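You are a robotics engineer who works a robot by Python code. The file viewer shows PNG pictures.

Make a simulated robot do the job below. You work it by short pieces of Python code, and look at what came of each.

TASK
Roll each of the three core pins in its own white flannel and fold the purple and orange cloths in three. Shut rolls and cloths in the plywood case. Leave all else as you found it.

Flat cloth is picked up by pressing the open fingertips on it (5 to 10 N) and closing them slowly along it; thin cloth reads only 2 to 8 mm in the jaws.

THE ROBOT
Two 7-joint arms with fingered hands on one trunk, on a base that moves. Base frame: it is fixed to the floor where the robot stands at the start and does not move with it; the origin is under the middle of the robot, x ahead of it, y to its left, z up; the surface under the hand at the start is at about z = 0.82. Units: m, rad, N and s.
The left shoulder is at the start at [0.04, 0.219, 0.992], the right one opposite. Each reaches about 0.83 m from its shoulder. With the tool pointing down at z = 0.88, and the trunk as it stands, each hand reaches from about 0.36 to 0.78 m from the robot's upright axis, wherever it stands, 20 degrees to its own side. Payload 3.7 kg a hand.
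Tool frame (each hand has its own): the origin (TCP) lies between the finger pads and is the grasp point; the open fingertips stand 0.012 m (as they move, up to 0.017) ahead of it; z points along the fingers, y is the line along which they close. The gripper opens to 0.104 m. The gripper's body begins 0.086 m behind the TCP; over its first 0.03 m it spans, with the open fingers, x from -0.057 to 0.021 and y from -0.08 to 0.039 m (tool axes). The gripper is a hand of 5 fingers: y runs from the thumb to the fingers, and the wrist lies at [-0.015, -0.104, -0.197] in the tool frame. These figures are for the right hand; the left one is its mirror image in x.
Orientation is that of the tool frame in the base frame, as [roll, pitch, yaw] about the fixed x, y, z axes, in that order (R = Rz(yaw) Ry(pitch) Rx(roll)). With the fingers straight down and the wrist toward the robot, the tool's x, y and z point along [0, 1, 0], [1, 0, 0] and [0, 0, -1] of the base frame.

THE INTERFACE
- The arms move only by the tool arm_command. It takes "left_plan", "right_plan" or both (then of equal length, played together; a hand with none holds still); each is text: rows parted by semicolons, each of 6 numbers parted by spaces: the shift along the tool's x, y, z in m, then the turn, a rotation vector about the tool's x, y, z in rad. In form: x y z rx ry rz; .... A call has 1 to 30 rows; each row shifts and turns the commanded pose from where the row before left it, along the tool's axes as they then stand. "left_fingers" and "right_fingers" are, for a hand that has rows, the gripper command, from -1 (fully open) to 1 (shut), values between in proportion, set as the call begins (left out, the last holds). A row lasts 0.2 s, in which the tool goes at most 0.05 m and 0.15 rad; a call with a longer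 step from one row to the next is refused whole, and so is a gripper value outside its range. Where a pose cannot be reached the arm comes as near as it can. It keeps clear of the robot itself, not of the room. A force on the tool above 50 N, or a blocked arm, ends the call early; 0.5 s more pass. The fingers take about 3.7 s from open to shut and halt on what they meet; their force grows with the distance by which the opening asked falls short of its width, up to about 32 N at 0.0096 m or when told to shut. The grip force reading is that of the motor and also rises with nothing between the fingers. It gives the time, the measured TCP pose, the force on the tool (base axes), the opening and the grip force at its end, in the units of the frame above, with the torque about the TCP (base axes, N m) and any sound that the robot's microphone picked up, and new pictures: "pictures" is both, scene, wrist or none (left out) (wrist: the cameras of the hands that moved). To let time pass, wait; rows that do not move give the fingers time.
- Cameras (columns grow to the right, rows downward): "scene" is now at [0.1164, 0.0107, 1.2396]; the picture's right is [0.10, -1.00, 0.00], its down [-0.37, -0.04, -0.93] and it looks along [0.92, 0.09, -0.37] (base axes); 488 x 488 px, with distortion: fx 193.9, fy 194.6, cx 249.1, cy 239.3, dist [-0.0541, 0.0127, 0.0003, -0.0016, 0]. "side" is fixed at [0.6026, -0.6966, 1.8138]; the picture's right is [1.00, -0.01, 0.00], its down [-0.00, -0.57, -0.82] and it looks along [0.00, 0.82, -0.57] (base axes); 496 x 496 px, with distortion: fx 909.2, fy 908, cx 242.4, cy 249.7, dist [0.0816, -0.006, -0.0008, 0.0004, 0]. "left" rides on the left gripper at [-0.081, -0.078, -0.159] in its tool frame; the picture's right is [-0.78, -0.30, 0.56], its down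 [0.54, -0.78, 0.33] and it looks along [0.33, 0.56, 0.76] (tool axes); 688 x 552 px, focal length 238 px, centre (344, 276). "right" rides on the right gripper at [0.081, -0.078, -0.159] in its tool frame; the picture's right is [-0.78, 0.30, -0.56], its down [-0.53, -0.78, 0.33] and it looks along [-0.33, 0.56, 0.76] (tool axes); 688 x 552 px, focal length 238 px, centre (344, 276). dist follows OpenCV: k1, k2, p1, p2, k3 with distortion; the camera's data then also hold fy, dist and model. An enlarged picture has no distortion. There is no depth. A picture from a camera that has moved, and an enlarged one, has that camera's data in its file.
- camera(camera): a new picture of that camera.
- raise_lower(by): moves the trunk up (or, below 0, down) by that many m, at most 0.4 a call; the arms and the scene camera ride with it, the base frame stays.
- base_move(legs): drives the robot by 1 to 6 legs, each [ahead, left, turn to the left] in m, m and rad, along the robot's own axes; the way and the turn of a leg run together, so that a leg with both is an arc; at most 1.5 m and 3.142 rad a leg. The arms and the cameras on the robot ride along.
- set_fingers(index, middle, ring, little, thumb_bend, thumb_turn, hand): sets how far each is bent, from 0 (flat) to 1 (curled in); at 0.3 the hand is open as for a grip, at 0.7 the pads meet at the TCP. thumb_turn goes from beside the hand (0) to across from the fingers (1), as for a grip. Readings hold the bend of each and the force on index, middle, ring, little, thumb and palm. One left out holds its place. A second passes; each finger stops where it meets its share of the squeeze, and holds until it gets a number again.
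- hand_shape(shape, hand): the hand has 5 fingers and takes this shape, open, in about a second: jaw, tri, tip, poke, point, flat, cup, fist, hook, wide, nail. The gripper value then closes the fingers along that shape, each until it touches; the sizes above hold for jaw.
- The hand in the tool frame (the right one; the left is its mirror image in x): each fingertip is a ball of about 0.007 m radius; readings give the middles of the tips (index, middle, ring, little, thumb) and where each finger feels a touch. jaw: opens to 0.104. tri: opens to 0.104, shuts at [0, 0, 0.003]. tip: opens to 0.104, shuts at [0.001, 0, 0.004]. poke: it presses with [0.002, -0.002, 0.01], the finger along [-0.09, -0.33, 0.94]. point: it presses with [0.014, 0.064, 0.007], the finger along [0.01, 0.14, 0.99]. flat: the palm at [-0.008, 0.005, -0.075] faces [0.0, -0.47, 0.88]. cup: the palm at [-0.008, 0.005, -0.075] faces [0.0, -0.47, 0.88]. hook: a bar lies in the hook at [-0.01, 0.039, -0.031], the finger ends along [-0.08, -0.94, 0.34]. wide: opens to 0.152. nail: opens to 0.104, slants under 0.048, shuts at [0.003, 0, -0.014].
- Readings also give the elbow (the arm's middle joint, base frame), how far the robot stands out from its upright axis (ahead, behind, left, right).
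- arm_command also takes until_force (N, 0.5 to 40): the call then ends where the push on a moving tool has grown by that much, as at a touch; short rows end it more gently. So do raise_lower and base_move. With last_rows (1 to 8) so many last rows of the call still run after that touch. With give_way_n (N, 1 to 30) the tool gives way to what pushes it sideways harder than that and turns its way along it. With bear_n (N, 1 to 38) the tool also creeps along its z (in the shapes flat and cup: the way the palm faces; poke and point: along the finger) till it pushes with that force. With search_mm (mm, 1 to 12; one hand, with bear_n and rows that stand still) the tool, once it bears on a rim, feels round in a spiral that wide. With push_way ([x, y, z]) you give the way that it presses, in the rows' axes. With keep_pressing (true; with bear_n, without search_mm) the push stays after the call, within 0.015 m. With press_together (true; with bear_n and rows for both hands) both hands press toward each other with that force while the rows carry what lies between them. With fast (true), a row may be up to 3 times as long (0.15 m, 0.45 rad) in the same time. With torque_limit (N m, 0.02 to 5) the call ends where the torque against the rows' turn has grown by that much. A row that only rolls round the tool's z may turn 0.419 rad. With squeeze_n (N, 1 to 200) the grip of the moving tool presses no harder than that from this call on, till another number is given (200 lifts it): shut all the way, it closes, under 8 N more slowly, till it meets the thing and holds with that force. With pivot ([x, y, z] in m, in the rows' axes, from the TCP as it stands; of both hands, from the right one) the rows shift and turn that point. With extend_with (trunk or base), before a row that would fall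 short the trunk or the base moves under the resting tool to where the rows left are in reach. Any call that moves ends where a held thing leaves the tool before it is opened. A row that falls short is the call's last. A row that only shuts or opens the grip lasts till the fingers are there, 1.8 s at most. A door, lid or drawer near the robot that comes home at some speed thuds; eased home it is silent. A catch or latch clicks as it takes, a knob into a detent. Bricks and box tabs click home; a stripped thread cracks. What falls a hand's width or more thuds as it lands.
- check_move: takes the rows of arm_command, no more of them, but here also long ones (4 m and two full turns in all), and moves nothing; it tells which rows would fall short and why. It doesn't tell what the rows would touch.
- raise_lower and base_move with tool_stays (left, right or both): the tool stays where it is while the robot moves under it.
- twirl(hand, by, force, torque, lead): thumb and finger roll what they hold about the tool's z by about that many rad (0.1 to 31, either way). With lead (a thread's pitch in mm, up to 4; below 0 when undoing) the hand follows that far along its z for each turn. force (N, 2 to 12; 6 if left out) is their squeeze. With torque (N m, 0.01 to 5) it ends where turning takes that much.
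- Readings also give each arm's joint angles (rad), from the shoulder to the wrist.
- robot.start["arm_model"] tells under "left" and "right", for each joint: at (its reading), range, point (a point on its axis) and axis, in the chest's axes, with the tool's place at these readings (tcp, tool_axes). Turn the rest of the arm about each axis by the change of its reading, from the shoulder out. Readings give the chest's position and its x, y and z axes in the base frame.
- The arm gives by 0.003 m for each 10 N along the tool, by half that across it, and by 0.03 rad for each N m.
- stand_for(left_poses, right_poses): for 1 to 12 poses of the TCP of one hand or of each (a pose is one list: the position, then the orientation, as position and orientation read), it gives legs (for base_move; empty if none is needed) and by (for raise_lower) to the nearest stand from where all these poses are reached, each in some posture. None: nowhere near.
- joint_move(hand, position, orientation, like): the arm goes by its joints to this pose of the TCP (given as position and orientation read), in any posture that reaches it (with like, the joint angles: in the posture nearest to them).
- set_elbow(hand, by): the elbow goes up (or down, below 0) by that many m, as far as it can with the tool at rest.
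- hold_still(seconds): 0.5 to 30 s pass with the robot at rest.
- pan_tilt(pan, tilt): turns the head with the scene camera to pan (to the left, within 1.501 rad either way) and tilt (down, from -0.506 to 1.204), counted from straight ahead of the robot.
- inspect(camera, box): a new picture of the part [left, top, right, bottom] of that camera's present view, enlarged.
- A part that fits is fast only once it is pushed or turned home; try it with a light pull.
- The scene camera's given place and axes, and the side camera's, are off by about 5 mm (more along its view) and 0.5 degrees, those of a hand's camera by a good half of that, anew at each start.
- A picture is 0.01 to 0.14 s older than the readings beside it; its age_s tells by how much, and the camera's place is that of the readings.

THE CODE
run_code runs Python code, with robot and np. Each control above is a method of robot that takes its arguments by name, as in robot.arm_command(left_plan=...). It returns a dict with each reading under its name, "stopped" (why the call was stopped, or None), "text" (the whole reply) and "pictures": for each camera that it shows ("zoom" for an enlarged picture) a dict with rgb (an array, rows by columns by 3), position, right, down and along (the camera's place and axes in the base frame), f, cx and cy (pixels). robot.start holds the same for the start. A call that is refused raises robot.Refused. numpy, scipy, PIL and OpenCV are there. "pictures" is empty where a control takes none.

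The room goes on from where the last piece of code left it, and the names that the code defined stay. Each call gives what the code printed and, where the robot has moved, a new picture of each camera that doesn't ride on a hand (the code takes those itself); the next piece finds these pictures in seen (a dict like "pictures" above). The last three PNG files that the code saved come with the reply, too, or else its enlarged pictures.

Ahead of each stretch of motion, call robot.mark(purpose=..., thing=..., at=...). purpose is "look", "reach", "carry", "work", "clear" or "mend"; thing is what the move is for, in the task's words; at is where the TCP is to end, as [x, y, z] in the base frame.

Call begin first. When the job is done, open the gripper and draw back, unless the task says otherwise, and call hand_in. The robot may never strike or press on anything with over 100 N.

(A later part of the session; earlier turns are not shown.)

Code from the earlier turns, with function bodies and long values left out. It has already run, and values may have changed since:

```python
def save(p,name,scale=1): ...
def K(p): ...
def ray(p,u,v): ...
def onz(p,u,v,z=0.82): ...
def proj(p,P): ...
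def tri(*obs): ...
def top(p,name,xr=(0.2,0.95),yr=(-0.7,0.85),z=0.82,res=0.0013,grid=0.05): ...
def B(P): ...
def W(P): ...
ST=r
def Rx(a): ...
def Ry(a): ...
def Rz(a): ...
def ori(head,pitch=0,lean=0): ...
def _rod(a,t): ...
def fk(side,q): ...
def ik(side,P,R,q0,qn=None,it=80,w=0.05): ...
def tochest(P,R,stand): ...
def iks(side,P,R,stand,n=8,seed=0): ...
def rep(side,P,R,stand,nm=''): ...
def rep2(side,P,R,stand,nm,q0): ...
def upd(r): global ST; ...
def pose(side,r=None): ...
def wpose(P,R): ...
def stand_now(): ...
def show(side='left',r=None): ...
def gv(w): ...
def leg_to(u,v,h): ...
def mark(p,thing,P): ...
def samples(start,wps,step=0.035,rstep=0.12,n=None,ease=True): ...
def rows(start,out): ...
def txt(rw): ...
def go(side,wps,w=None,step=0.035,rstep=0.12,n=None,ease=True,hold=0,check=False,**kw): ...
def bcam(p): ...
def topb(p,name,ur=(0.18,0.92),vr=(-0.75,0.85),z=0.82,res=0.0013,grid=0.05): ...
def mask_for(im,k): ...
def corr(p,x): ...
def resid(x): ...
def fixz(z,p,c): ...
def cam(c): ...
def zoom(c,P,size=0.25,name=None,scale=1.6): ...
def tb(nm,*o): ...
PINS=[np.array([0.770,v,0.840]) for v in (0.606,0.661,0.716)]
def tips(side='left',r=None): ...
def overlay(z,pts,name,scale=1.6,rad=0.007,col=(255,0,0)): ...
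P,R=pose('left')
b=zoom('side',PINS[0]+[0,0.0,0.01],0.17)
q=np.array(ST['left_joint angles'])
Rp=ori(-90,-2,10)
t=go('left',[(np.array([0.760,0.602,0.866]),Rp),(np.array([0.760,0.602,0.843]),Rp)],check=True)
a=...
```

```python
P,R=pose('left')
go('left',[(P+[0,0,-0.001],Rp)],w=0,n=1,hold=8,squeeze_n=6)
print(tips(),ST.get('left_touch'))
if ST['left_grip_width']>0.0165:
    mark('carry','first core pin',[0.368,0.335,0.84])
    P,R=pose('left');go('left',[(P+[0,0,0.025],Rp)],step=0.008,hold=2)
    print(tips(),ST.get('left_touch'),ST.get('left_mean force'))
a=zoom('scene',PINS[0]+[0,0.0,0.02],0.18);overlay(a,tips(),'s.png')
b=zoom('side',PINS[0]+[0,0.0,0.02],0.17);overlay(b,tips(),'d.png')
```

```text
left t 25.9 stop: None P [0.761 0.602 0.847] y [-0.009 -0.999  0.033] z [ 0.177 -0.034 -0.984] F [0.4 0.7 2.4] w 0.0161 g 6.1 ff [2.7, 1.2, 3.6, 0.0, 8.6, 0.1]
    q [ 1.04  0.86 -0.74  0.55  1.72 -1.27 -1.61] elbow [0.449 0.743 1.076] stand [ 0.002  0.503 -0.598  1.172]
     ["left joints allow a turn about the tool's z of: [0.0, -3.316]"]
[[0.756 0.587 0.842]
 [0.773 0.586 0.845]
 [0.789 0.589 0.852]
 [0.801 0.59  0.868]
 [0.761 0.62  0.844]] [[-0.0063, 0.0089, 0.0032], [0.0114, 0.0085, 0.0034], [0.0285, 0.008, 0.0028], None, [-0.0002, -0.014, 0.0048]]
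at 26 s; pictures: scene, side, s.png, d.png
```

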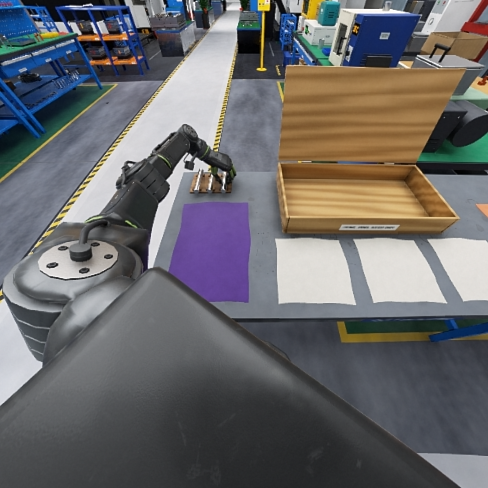

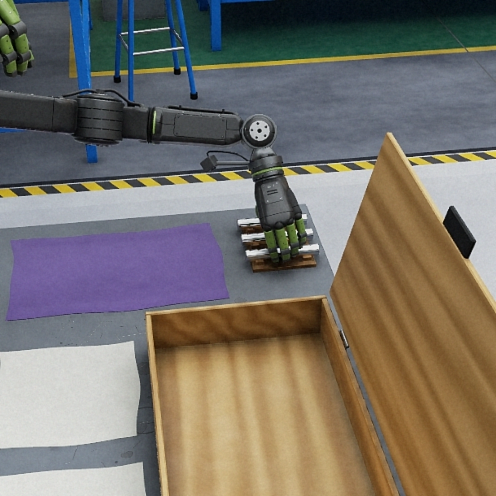

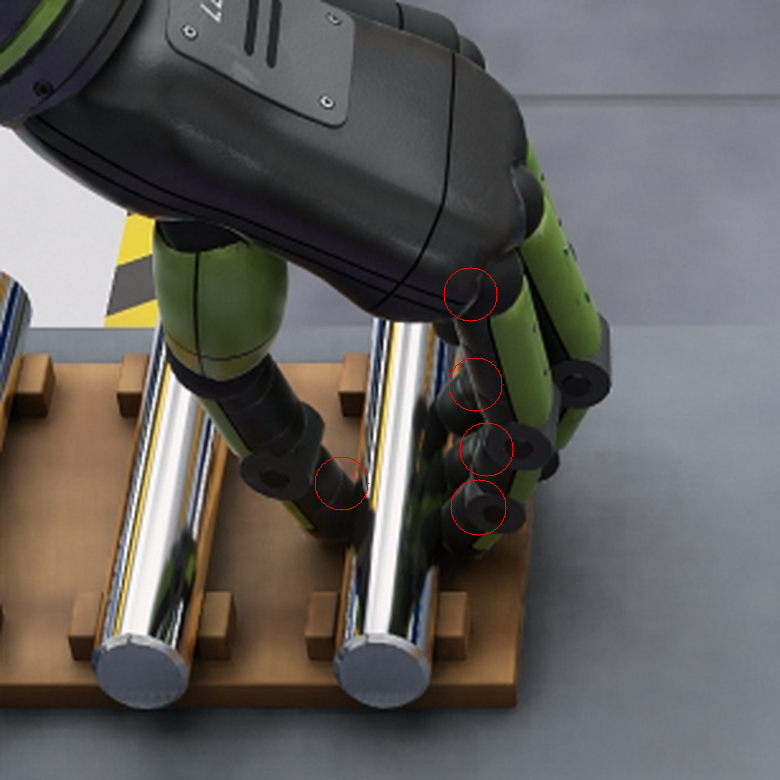

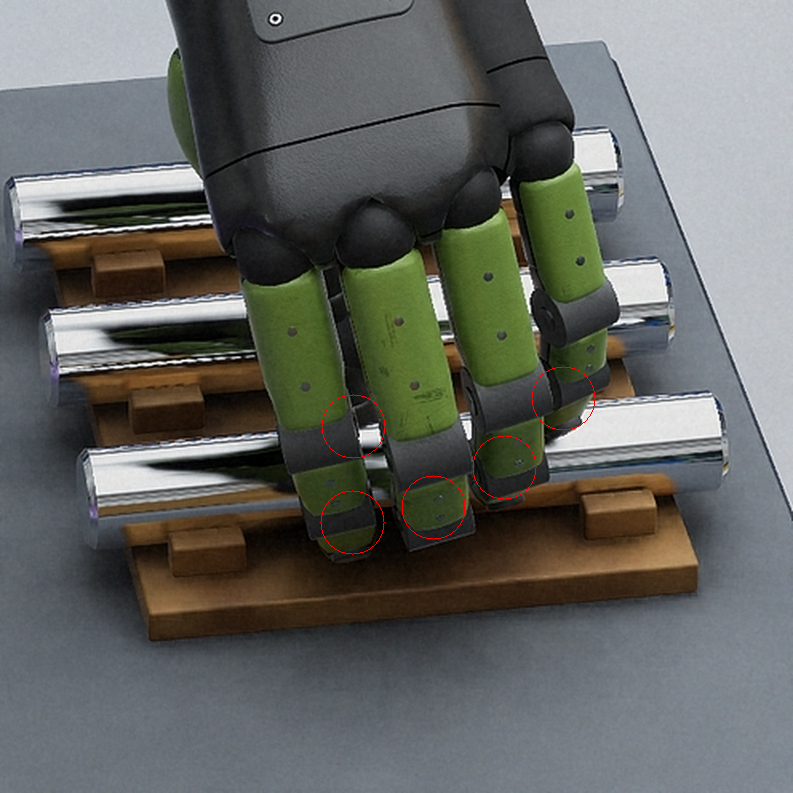

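```python
mark('carry','first core pin',[0.368,0.335,0.84])
P,R=pose('left');go('left',[(P+[-0.003,0,0.03],Rp)],step=0.008,hold=2)
print(tips(),ST.get('left_touch'),ST.get('left_mean force'))
a=zoom('scene',PINS[0]+[0,0.0,0.025],0.2);overlay(a,tips(),'s.png')
b=zoom('side',PINS[0]+[0,0.0,0.025],0.19);overlay(b,tips(),'d.png')
```

```text
left t 27.5 stop: stopped in row 7 (left hand): the held thing left the tool; the commanded pose is now the measured one P [0.758 0.602 0.876] y [ 0.    -0.999  0.033] z [ 0.172 -0.033 -0.985] F [0.3 0.1 0.3] w 0.0106 g 0.1 ff [0.0, 0.0, 0.0, 0.1, 0.0, 0.1]
    q [ 1.05  0.91 -0.73  0.67  1.71 -1.29 -1.5 ] elbow [0.446 0.76  1.082] stand [ 0.002  0.503 -0.598  1.172]
     ["left joints allow a turn about the tool's z of: [0.175, -3.316]", 'stopped in row 7 (left hand): the held thing left the tool; the commanded pose is now the measured one']
[[0.753 0.592 0.871]
 [0.77  0.59  0.874]
 [0.786 0.593 0.88 ]
 [0.798 0.594 0.896]
 [0.758 0.611 0.874]] None None
at 28 s; pictures: scene, side, s.png, d.png
```

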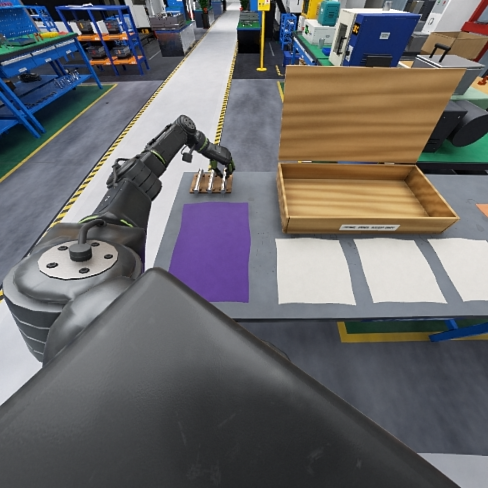

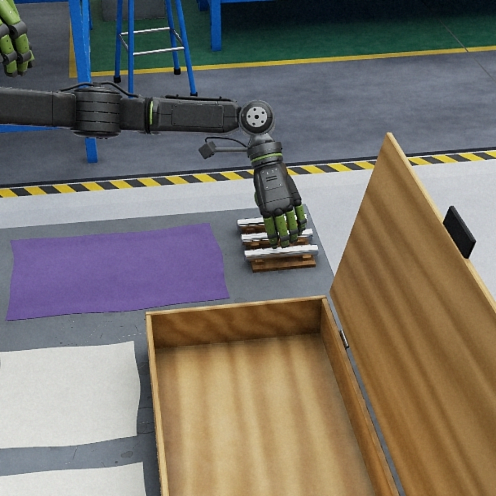

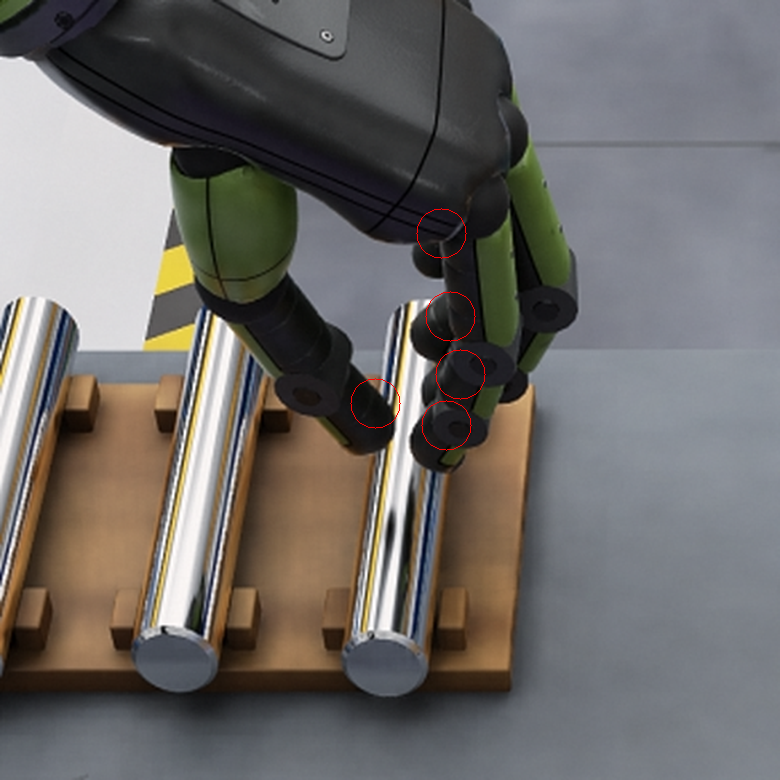

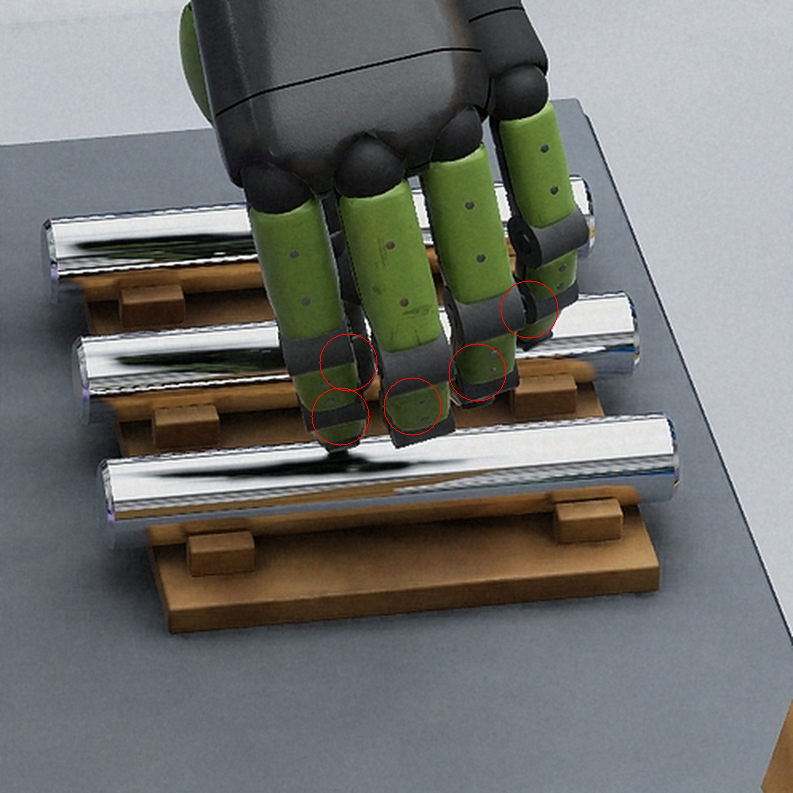

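```python
rr=cam('right');save(rr,'r.png',1.5)
q=np.array(ST['left_joint angles'])
for st in [(0.02,0.53,-0.8,1.17),(0.0,0.55,-0.95,1.17),(0.0,0.53,-0.85,1.14)]:
    print(st)
    for k in (0,2): rep2('left',PINS[k]+[0,0,0.005],ori(-90,-2,0),st,'pin%d'%k,q)
```

```text
(0.02, 0.53, -0.8, 1.17)
  pin0         [ 0.92  1.07 -0.73  0.53  1.9  -1.37 -1.53] err 0.000 elbow [0.5  0.74 1.08]
  pin2         [ 1.16  1.04 -0.54  0.05  1.55 -1.59 -1.94] err 0.052 elbow [0.51 0.72 1.12]
(0.0, 0.55, -0.95, 1.17)
  pin0         [ 0.79  1.18 -0.63  0.44  1.97 -1.38 -1.59] err 0.000 elbow [0.5  0.73 1.09]
  pin2         [ 0.71  1.23 -0.26  0.24  1.71 -1.57 -1.82] err 0.025 elbow [0.49 0.75 1.1 ]
(0.0, 0.53, -0.85, 1.14)
  pin0         [ 1.08  1.07 -0.77  0.33  1.84 -1.47 -1.61] err 0.000 elbow [0.49 0.71 1.08]
  pin2         [ 1.18  1.12 -0.38  0.05  1.38 -1.65 -1.89] err 0.035 elbow [0.49 0.73 1.1 ]
at 28 s; pictures: r.png
```

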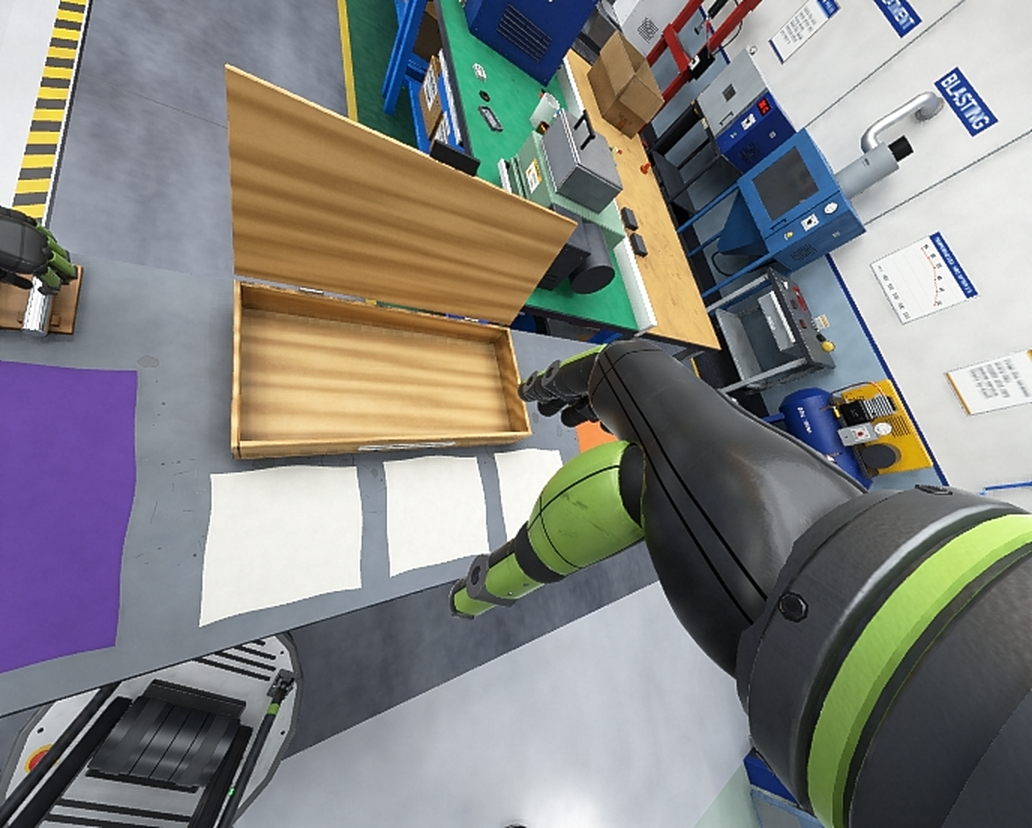

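```python
mark('mend','first core pin',[0.768,0.602,0.847])
r=upd(robot.base_move(legs=[leg_to(0.062,0.495,-0.6)],tool_stays='left'));show()
upd(robot.hand_shape(shape='tri',hand='left'));print(ST['left_fingertips'])
Rp=ori(-90,-1,0)
go('left',[(np.array([0.768,0.602,0.868]),Rp)],w=0.035,n=8,hold=4,squeeze_n=200)
print(ST['left_fingertips'],tips())
a=zoom('scene',PINS[0]+[0,0.0,0.025],0.2);overlay(a,tips(),'s.png')
b=zoom('side',PINS[0]+[0,0.0,0.025],0.19);overlay(b,tips(),'d.png')
```

```text
left t 30.0 stop: None P [0.758 0.602 0.876] y [-0.002 -1.     0.029] z [ 0.17  -0.029 -0.985] F [0.2 0.1 0.7] w 0.0 g 3.1 ff [0.0, 0.0, 0.0, 0.0, 0.0, 0.0]
    q [ 0.75  1.14 -0.66  1.17  1.81 -1.15 -1.28] elbow [0.467 0.827 1.079] stand [ 0.059  0.497 -0.594  1.171]
[[-0.0093, 0.0542, 0.0036], [0.0089, 0.0572, 0.0042], [0.0246, -0.0078, -0.0527], [0.0357, -0.0082, -0.0584], [0.0006, -0.0567, 0.002]]
left t 33.7 stop: None P [0.768 0.602 0.868] y [-0.    -1.     0.016] z [-0.    -0.016 -1.   ] F [ 0.2 -0.1  0.2] w 0.0355 g 0.0 ff [0.0, 0.0, 0.0, 0.0, 0.0, 0.0]
    q [ 0.95  0.98 -0.71  0.82  1.76 -1.39 -1.34] elbow [0.495 0.777 1.075] stand [ 0.059  0.497 -0.594  1.171]
     ["left joints allow a turn about the tool's z of: [0.349, -3.491]"]
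[[-0.0093, 0.025, 0.004], [0.0092, 0.0257, 0.0031], [0.0253, -0.0068, -0.0556], [0.0376, -0.0075, -0.0618], [-0.0005, -0.0257, 0.0032]] [[0.759 0.577 0.864]
 [0.778 0.576 0.865]
 [0.794 0.61  0.923]
 [0.806 0.61  0.929]
 [0.768 0.628 0.864]]
at 34 s; pictures: scene, side, s.png, d.png
```

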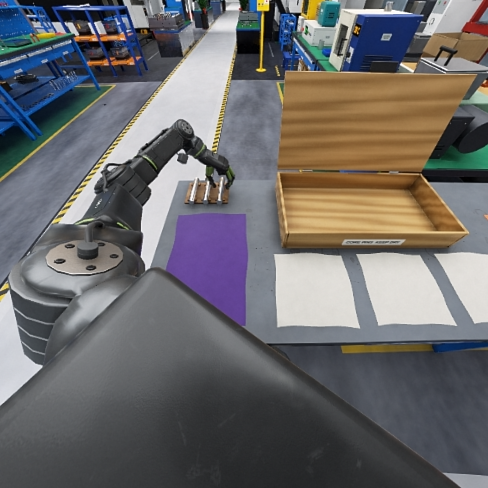

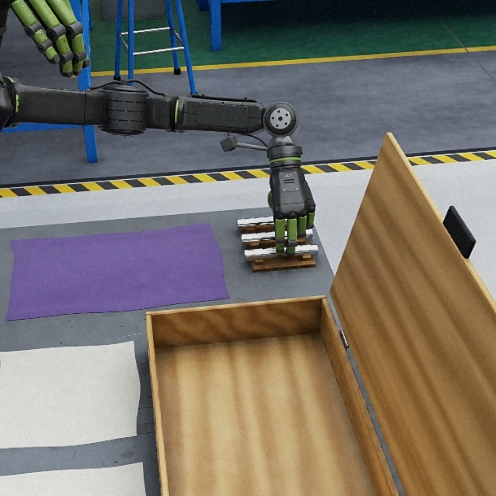

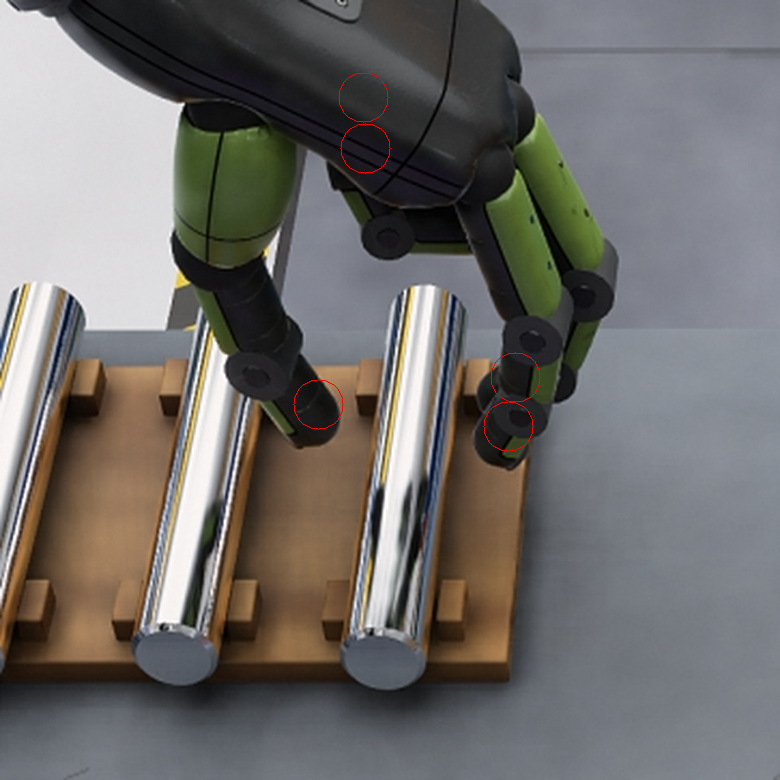

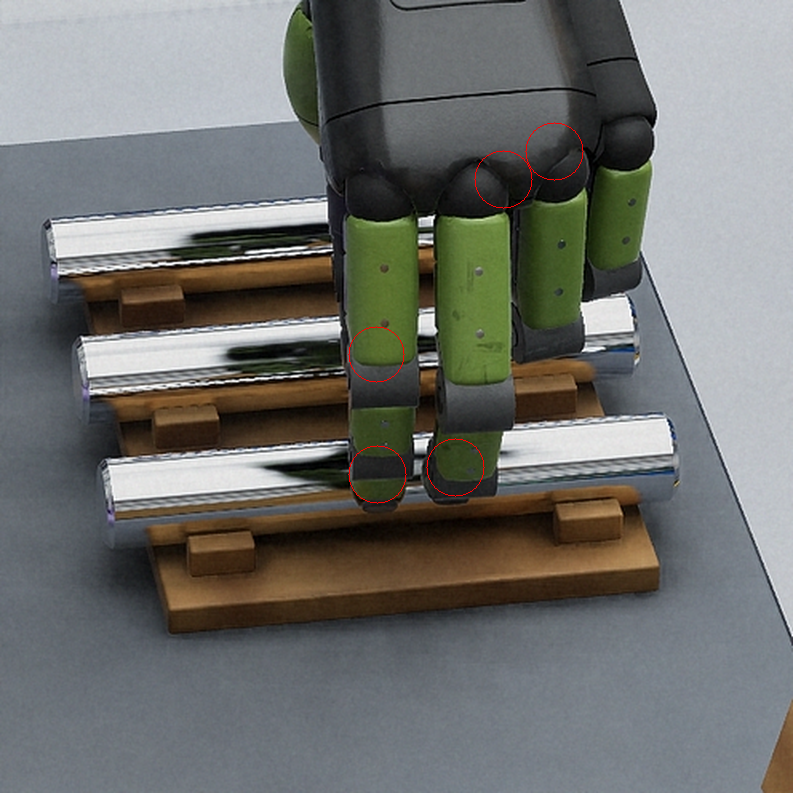

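```python
go('left',[(np.array([0.768,0.602,0.840]),Rp)],step=0.005,until_force=2.5)
go('left',[],w=0,hold=9,squeeze_n=10,bear_n=3)
print(ST['left_fingertips'],tips(),ST.get('left_touch'))
a=zoom('scene',PINS[0]+[0,0.0,0.02],0.18);overlay(a,tips(),'s.png')
b=zoom('side',PINS[0]+[0,0.0,0.02],0.17);overlay(b,tips(),'d.png')
```

```text
left t 35.8 stop: stopped in row 8 (left hand): the force on the tool changed by as much as was asked; the commanded pose now lies on the row's line, as far along as the tool got P [0.767 0.602 0.846] y [-0.    -1.     0.016] z [-0.    -0.016 -1.   ] F [-0.3  0.1  1.4] w 0.0336 g 0.0 ff [0.0, 0.0, 0.0, 0.0, 1.2, 0.1]
    q [ 0.92  0.96 -0.7   0.79  1.75 -1.36 -1.38] elbow [0.494 0.772 1.067] stand [ 0.059  0.497 -0.594  1.171]
     ["left joints allow a turn about the tool's z of: [0.175, -3.491]", "stopped in row 8 (left hand): the force on the tool changed by as much as was asked; the commanded pose now lies on the row's line, as far along as the tool got"]
left t 38.9 stop: None P [0.768 0.603 0.845] y [ 0.    -1.     0.013] z [ 0.    -0.013 -1.   ] F [0.1 2.2 2.7] w 0.0169 g 9.9 ff [4.1, 4.1, 0.1, 0.0, 12.5, 0.1]
    q [ 0.92  0.96 -0.7   0.78  1.75 -1.36 -1.38] elbow [0.495 0.772 1.067] stand [ 0.059  0.497 -0.594  1.171]
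     ["left joints allow a turn about the tool's z of: [0.175, -3.491]"]
[[-0.0088, 0.014, 0.0035], [0.0084, 0.0151, 0.0045], [0.025, -0.0057, -0.0657], [0.0368, -0.0055, -0.0716], [-0.0001, -0.0177, 0.0039]] [[0.759 0.589 0.842]
 [0.776 0.588 0.841]
 [0.793 0.609 0.911]
 [0.804 0.609 0.917]
 [0.768 0.62  0.841]] [[-0.0091, 0.009, 0.0028], [0.0094, 0.01, 0.003], None, None, [-0.0003, -0.0138, 0.0051]]
at 39 s; pictures: scene, side, s.png, d.png
```

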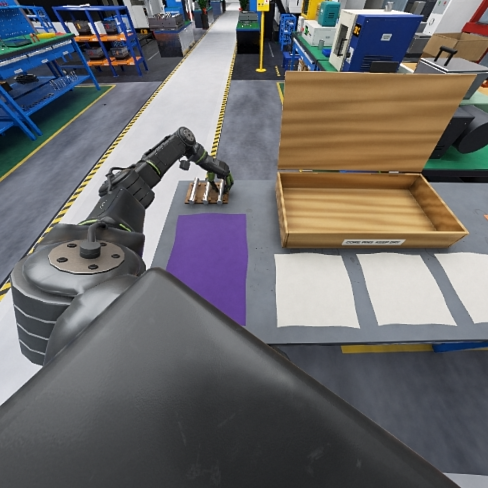

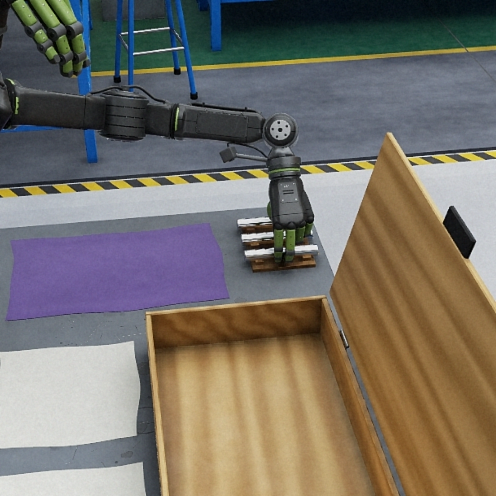

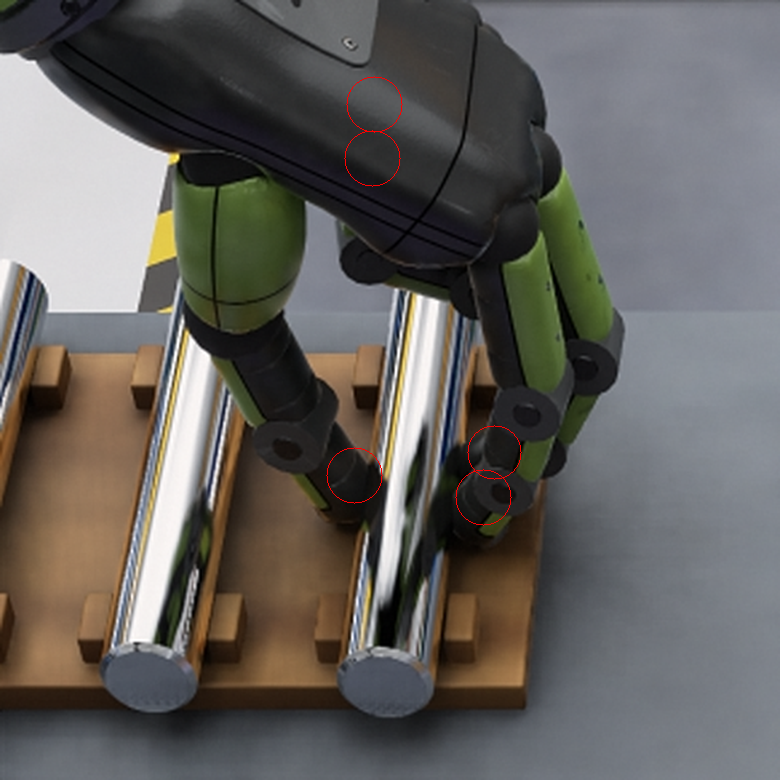

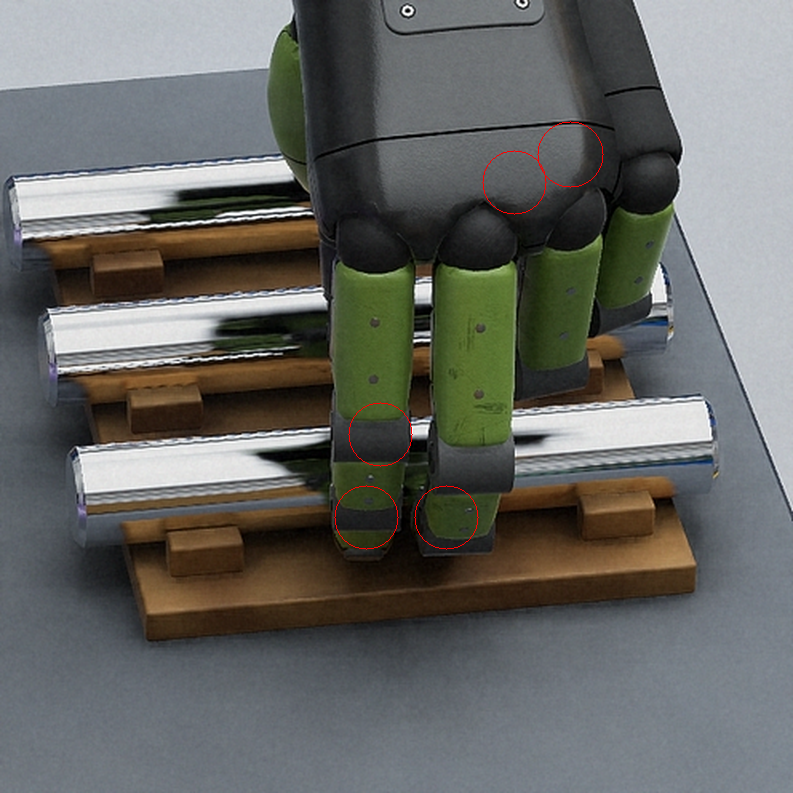

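```python
mark('carry','first core pin',[0.368,0.335,0.84])
P,R=pose('left');go('left',[(P+[0,0,0.03],Rp)],step=0.008,hold=3)
print(ST['left_fingertips'],ST.get('left_touch'),ST.get('left_mean force'))
a=zoom('scene',PINS[0]+[0,0.0,0.025],0.2);overlay(a,tips(),'s.png')
b=zoom('side',PINS[0]+[0,0.0,0.025],0.19);overlay(b,tips(),'d.png')
```

```text
left t 40.7 stop: None P [0.768 0.603 0.874] y [-0.001 -1.     0.023] z [-0.003 -0.023 -1.   ] F [ 0.2  0.1 -4. ] w 0.0171 g 10.0 ff [5.0, 4.3, 0.0, 0.1, 9.2, 0.0]
    q [ 0.94  0.99 -0.69  0.84  1.75 -1.4  -1.33] elbow [0.495 0.779 1.076] stand [ 0.059  0.497 -0.594  1.172]
     ["left joints allow a turn about the tool's z of: [0.349, -3.491]"]
[[-0.0087, 0.0147, 0.0047], [0.0084, 0.0151, 0.0045], [0.025, -0.0057, -0.0657], [0.0368, -0.0055, -0.0716], [-0.0007, -0.0164, 0.002]] [[-0.0083, 0.0101, 0.0043], [0.0086, 0.0091, 0.004], None, None, [-0.0006, -0.0115, 0.0034]] [0.09, -0.04, -3.92]
at 41 s; pictures: scene, side, s.png, d.png
```

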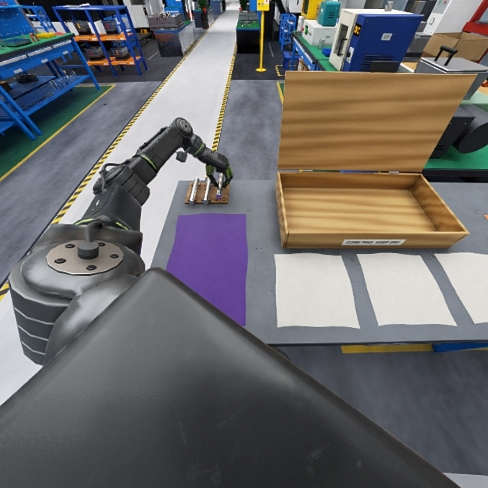

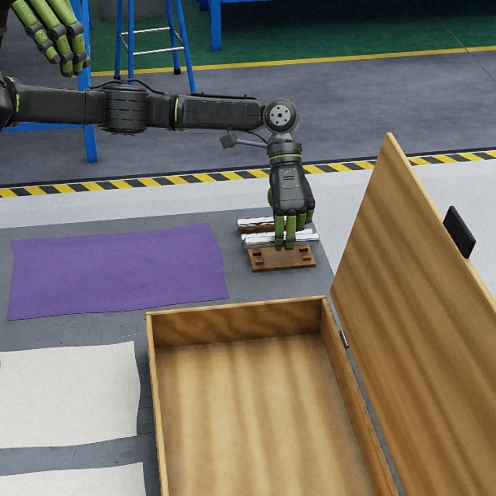

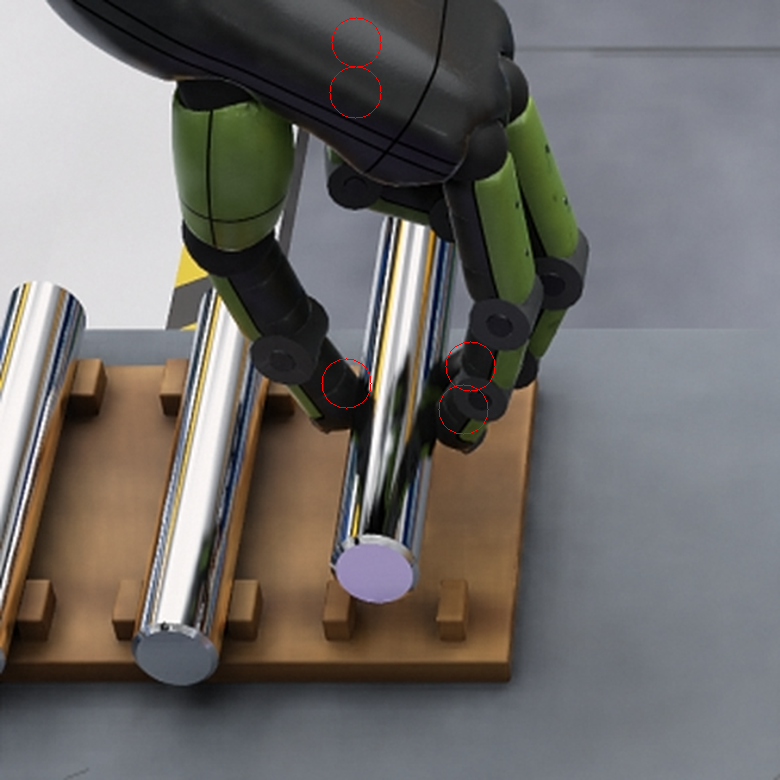

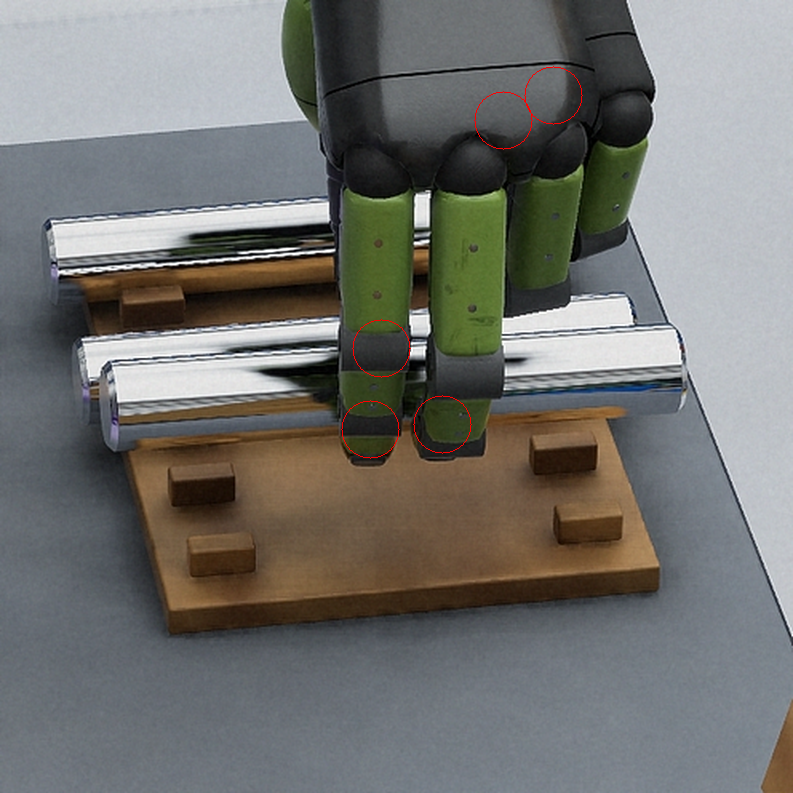

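```python
R0=ori(-90,0,0)
wp=[(np.array([0.62,0.585,0.885]),R0),(np.array([0.42,0.48,0.885]),R0),(np.array([0.368,0.345,0.862]),R0)]
t=go('left',wp,check=True,step=0.03);print(t)
if 'fall short' not in t:
    go('left',wp,step=0.028,squeeze_n=13)
    print(ST['left_fingertips'],ST.get('left_touch'))
    a=zoom('scene',[0.37,0.33,0.85],0.34);overlay(a,tips(),'s.png')
    b=zoom('side',[0.39,0.33,0.85],0.3);overlay(b,tips(),'d.png')
    l=cam('left');topb(l,'l.png',ur=(0.22,0.52),vr=(0.15,0.47),z=0.826,res=0.0004,grid=0.02)
```

```text
every row is in reach
left fingertips at the last pose, as now bent (base frame): [[0.307, 0.379, 0.857], [0.325, 0.381, 0.857], [0.338, 0.403, 0.927], [0.349, 0.405, 0.932], [0.31, 0.411, 0.858]]
left t 45.9 stop: None P [0.367 0.345 0.861] y [ 0.003 -1.    -0.001] z [ 0.007  0.001 -1.   ] F [-0.  -0.2 -4. ] w 0.0173 g 13.1 ff [5.7, 5.9, 0.1, 0.0, 11.4, 0.0]
    q [ 0.58  0.66 -0.96  2.31  0.74 -1.33  0.29] elbow [0.448 0.719 0.962] stand [ 0.059  0.497 -0.594  1.172]
     ["left joints allow a turn about the tool's z of: [3.84, -0.873]"]
[[-0.0088, 0.0152, 0.0032], [0.0084, 0.0151, 0.0045], [0.025, -0.0057, -0.0657], [0.0368, -0.0055, -0.0716], [-0.0002, -0.0166, 0.0031]] [[-0.0077, 0.0105, 0.0043], [0.0086, 0.0104, 0.0042], None, None, [0.0006, -0.0126, 0.003]]
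at 46 s; pictures: scene, side, s.png, d.png, l.png
```

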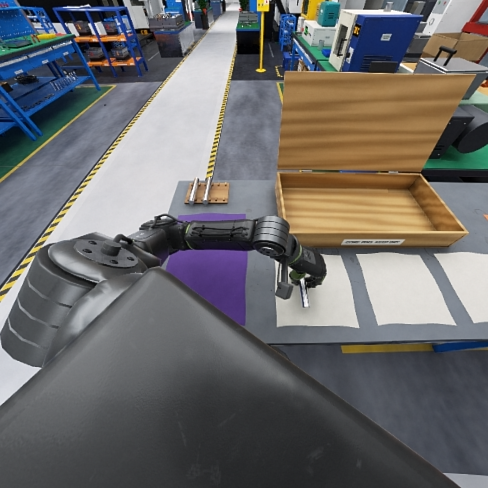

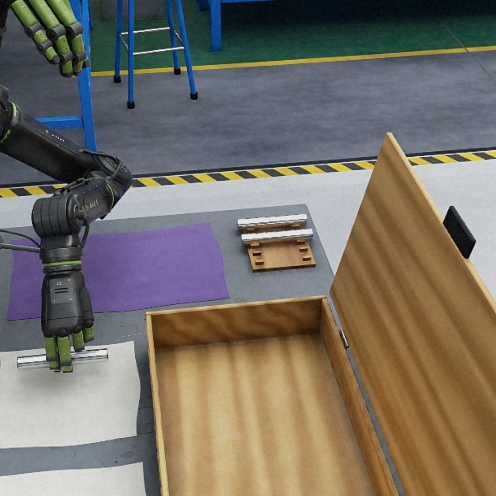

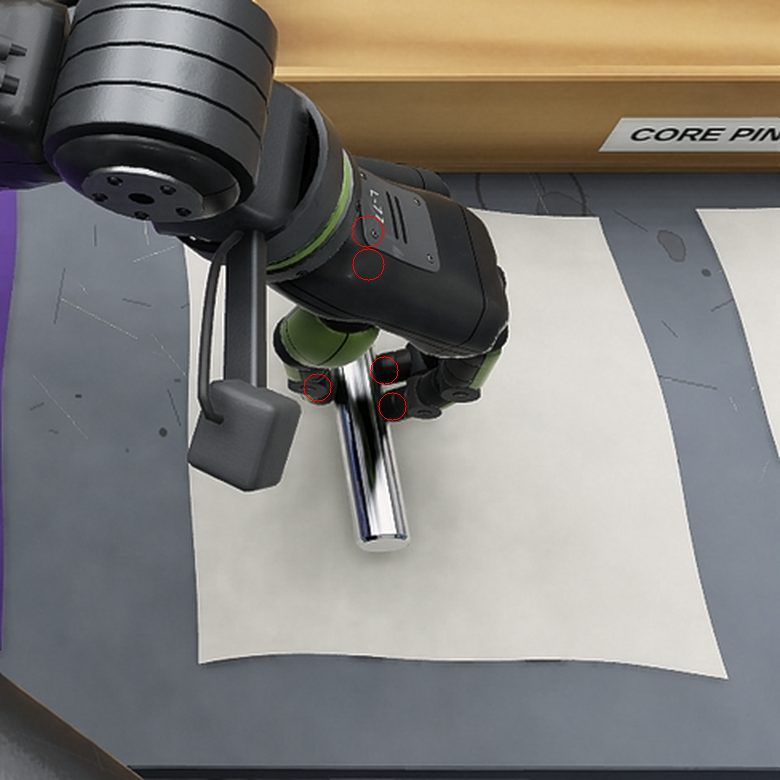

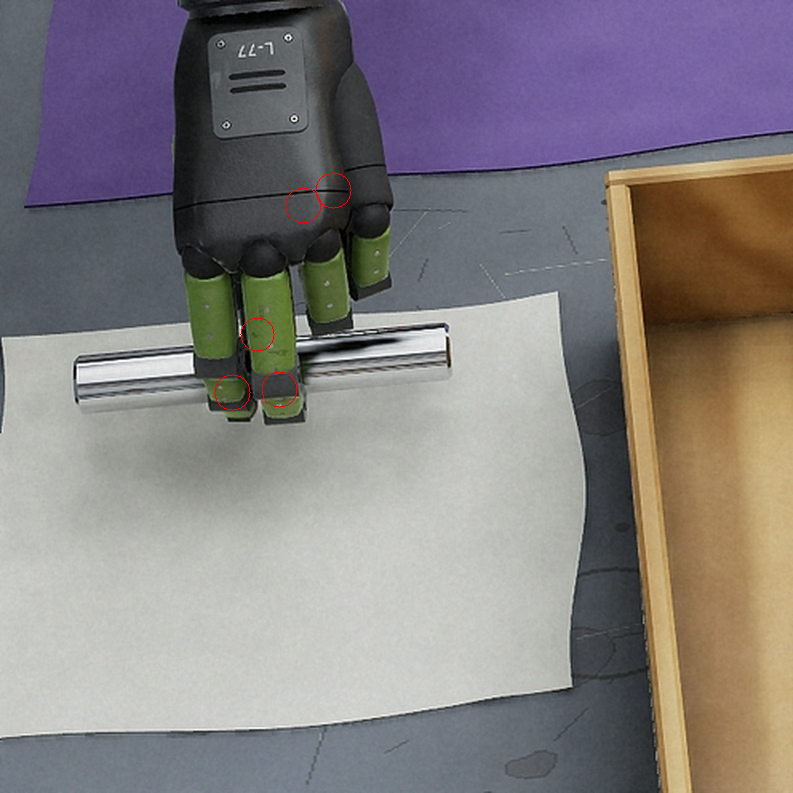

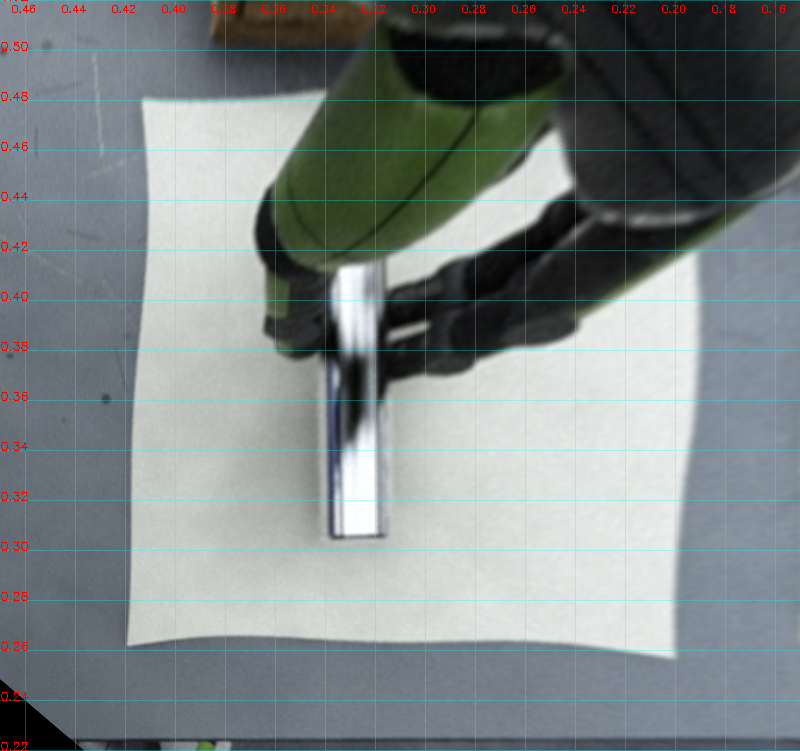

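```python
go('left',[(np.array([0.371,0.339,0.846]),R0),(np.array([0.371,0.339,0.828]),R0)],step=0.005,until_force=3.5)
print(ST['left_fingertips'],ST.get('left_touch'))
if ST['left_ft_force'][2]>-2.5:
    mark('clear','first core pin',[0.371,0.339,0.87])
    go('left',[],w=0.032,hold=5)
    print(ST['left_fingertips'],ST.get('left_touch'))
a=zoom('scene',[0.37,0.33,0.84],0.28);overlay(a,tips(),'s.png')
l=zoom('left',[0.34,0.34,0.83],0.16);overlay(l,tips(),'l.png')
```

```text
left t 48.1 stop: stopped in row 9 (left hand): the force on the tool changed by as much as was asked; the commanded pose now lies on the row's line, as far along as the tool got P [0.372 0.338 0.836] y [ 0.002 -1.     0.002] z [-0.003 -0.002 -1.   ] F [ 0.2  0.1 -3. ] w 0.0177 g 12.8 ff [6.1, 6.3, 0.1, 0.1, 12.5, 0.0]
    q [ 0.55  0.66 -0.98  2.24  0.71 -1.26  0.25] elbow [0.441 0.721 0.956] stand [ 0.059  0.497 -0.594  1.172]
     ["left joints allow a turn about the tool's z of: [3.665, -1.571]", "stopped in row 9 (left hand): the force on the tool changed by as much as was asked; the commanded pose now lies on the row's line, as far along as the tool got"]
[[-0.0088, 0.0152, 0.0032], [0.0084, 0.0151, 0.0045], [0.025, -0.0057, -0.0657], [0.0368, -0.0055, -0.0716], [-0.0002, -0.0166, 0.0031]] [[-0.0077, 0.0101, 0.0026], [0.0096, 0.0098, 0.003], None, None, [-0.0001, -0.0128, 0.0028]]
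at 48 s; pictures: scene, side, s.png, l.png
```

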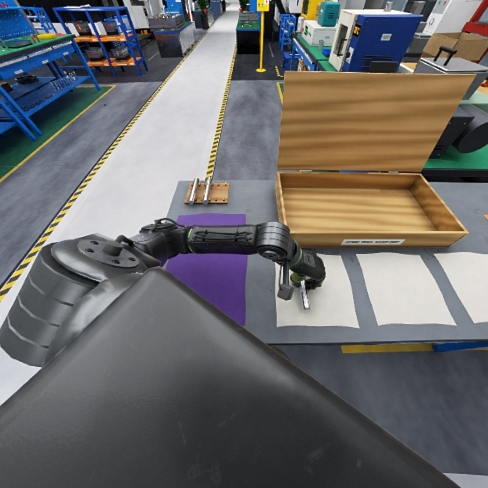

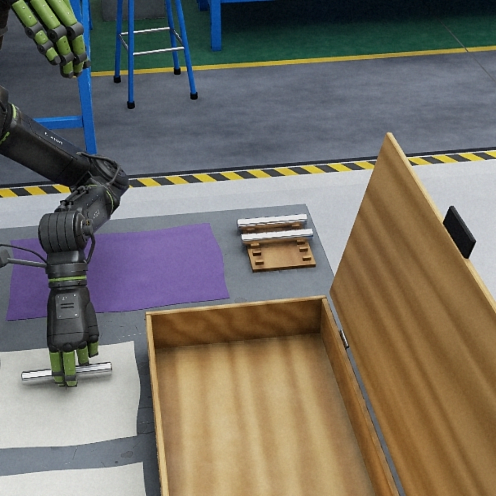

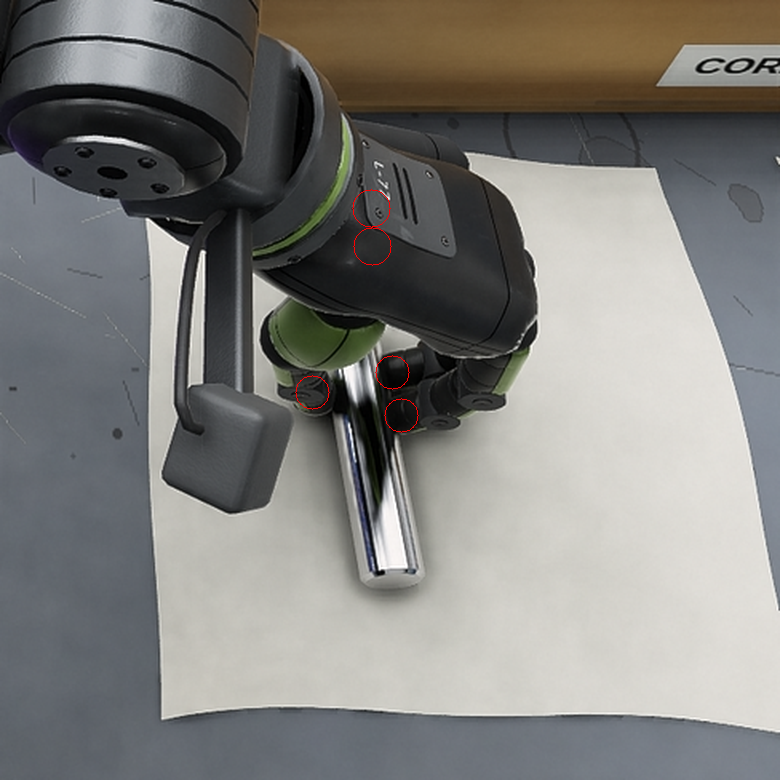

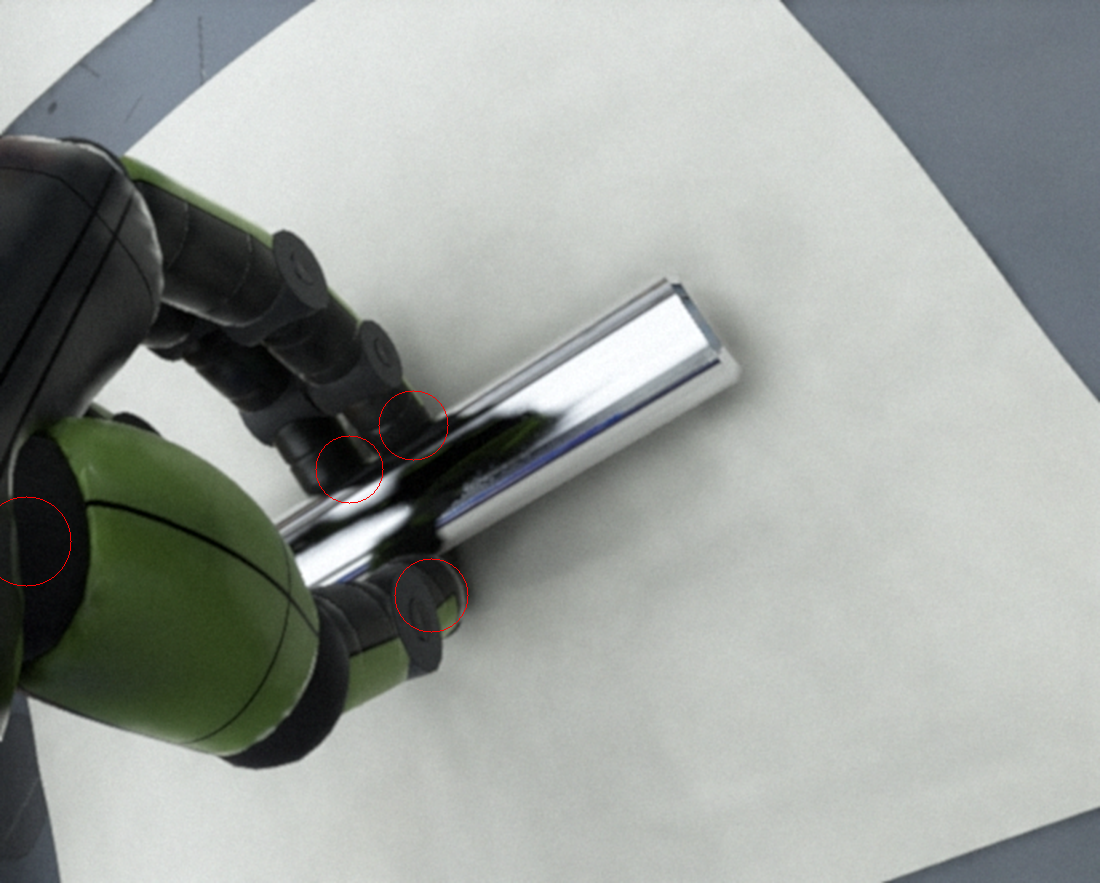

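```python
mark('clear','first core pin',[0.371,0.339,0.87])
P,R=pose('left')
go('left',[(P+[0,0,-0.0007],R0)],w=0.033,n=1,hold=5)
print(ST['left_fingertips'],ST.get('left_touch'))
a=zoom('scene',[0.37,0.33,0.84],0.28);overlay(a,tips(),'s.png')
l=zoom('left',[0.34,0.34,0.83],0.16);overlay(l,tips(),'l.png')
```

```text
left t 49.7 stop: None P [0.371 0.339 0.836] y [-0.007 -1.     0.002] z [-0.005 -0.002 -1.   ] F [-0.  -0.1  0.9] w 0.0331 g 0.0 ff [0.0, 0.1, 0.0, 0.0, 0.1, 0.0]
    q [ 0.55  0.66 -0.98  2.24  0.72 -1.25  0.24] elbow [0.441 0.721 0.956] stand [ 0.059  0.497 -0.594  1.172]
     ["left joints allow a turn about the tool's z of: [3.665, -1.571]"]
[[-0.0086, 0.023, 0.0038], [0.0094, 0.0227, 0.0045], [0.0254, -0.0064, -0.0562], [0.0361, -0.0081, -0.0625], [-0.0001, -0.024, 0.0036]] None
at 50 s; pictures: scene, side, s.png, l.png
```

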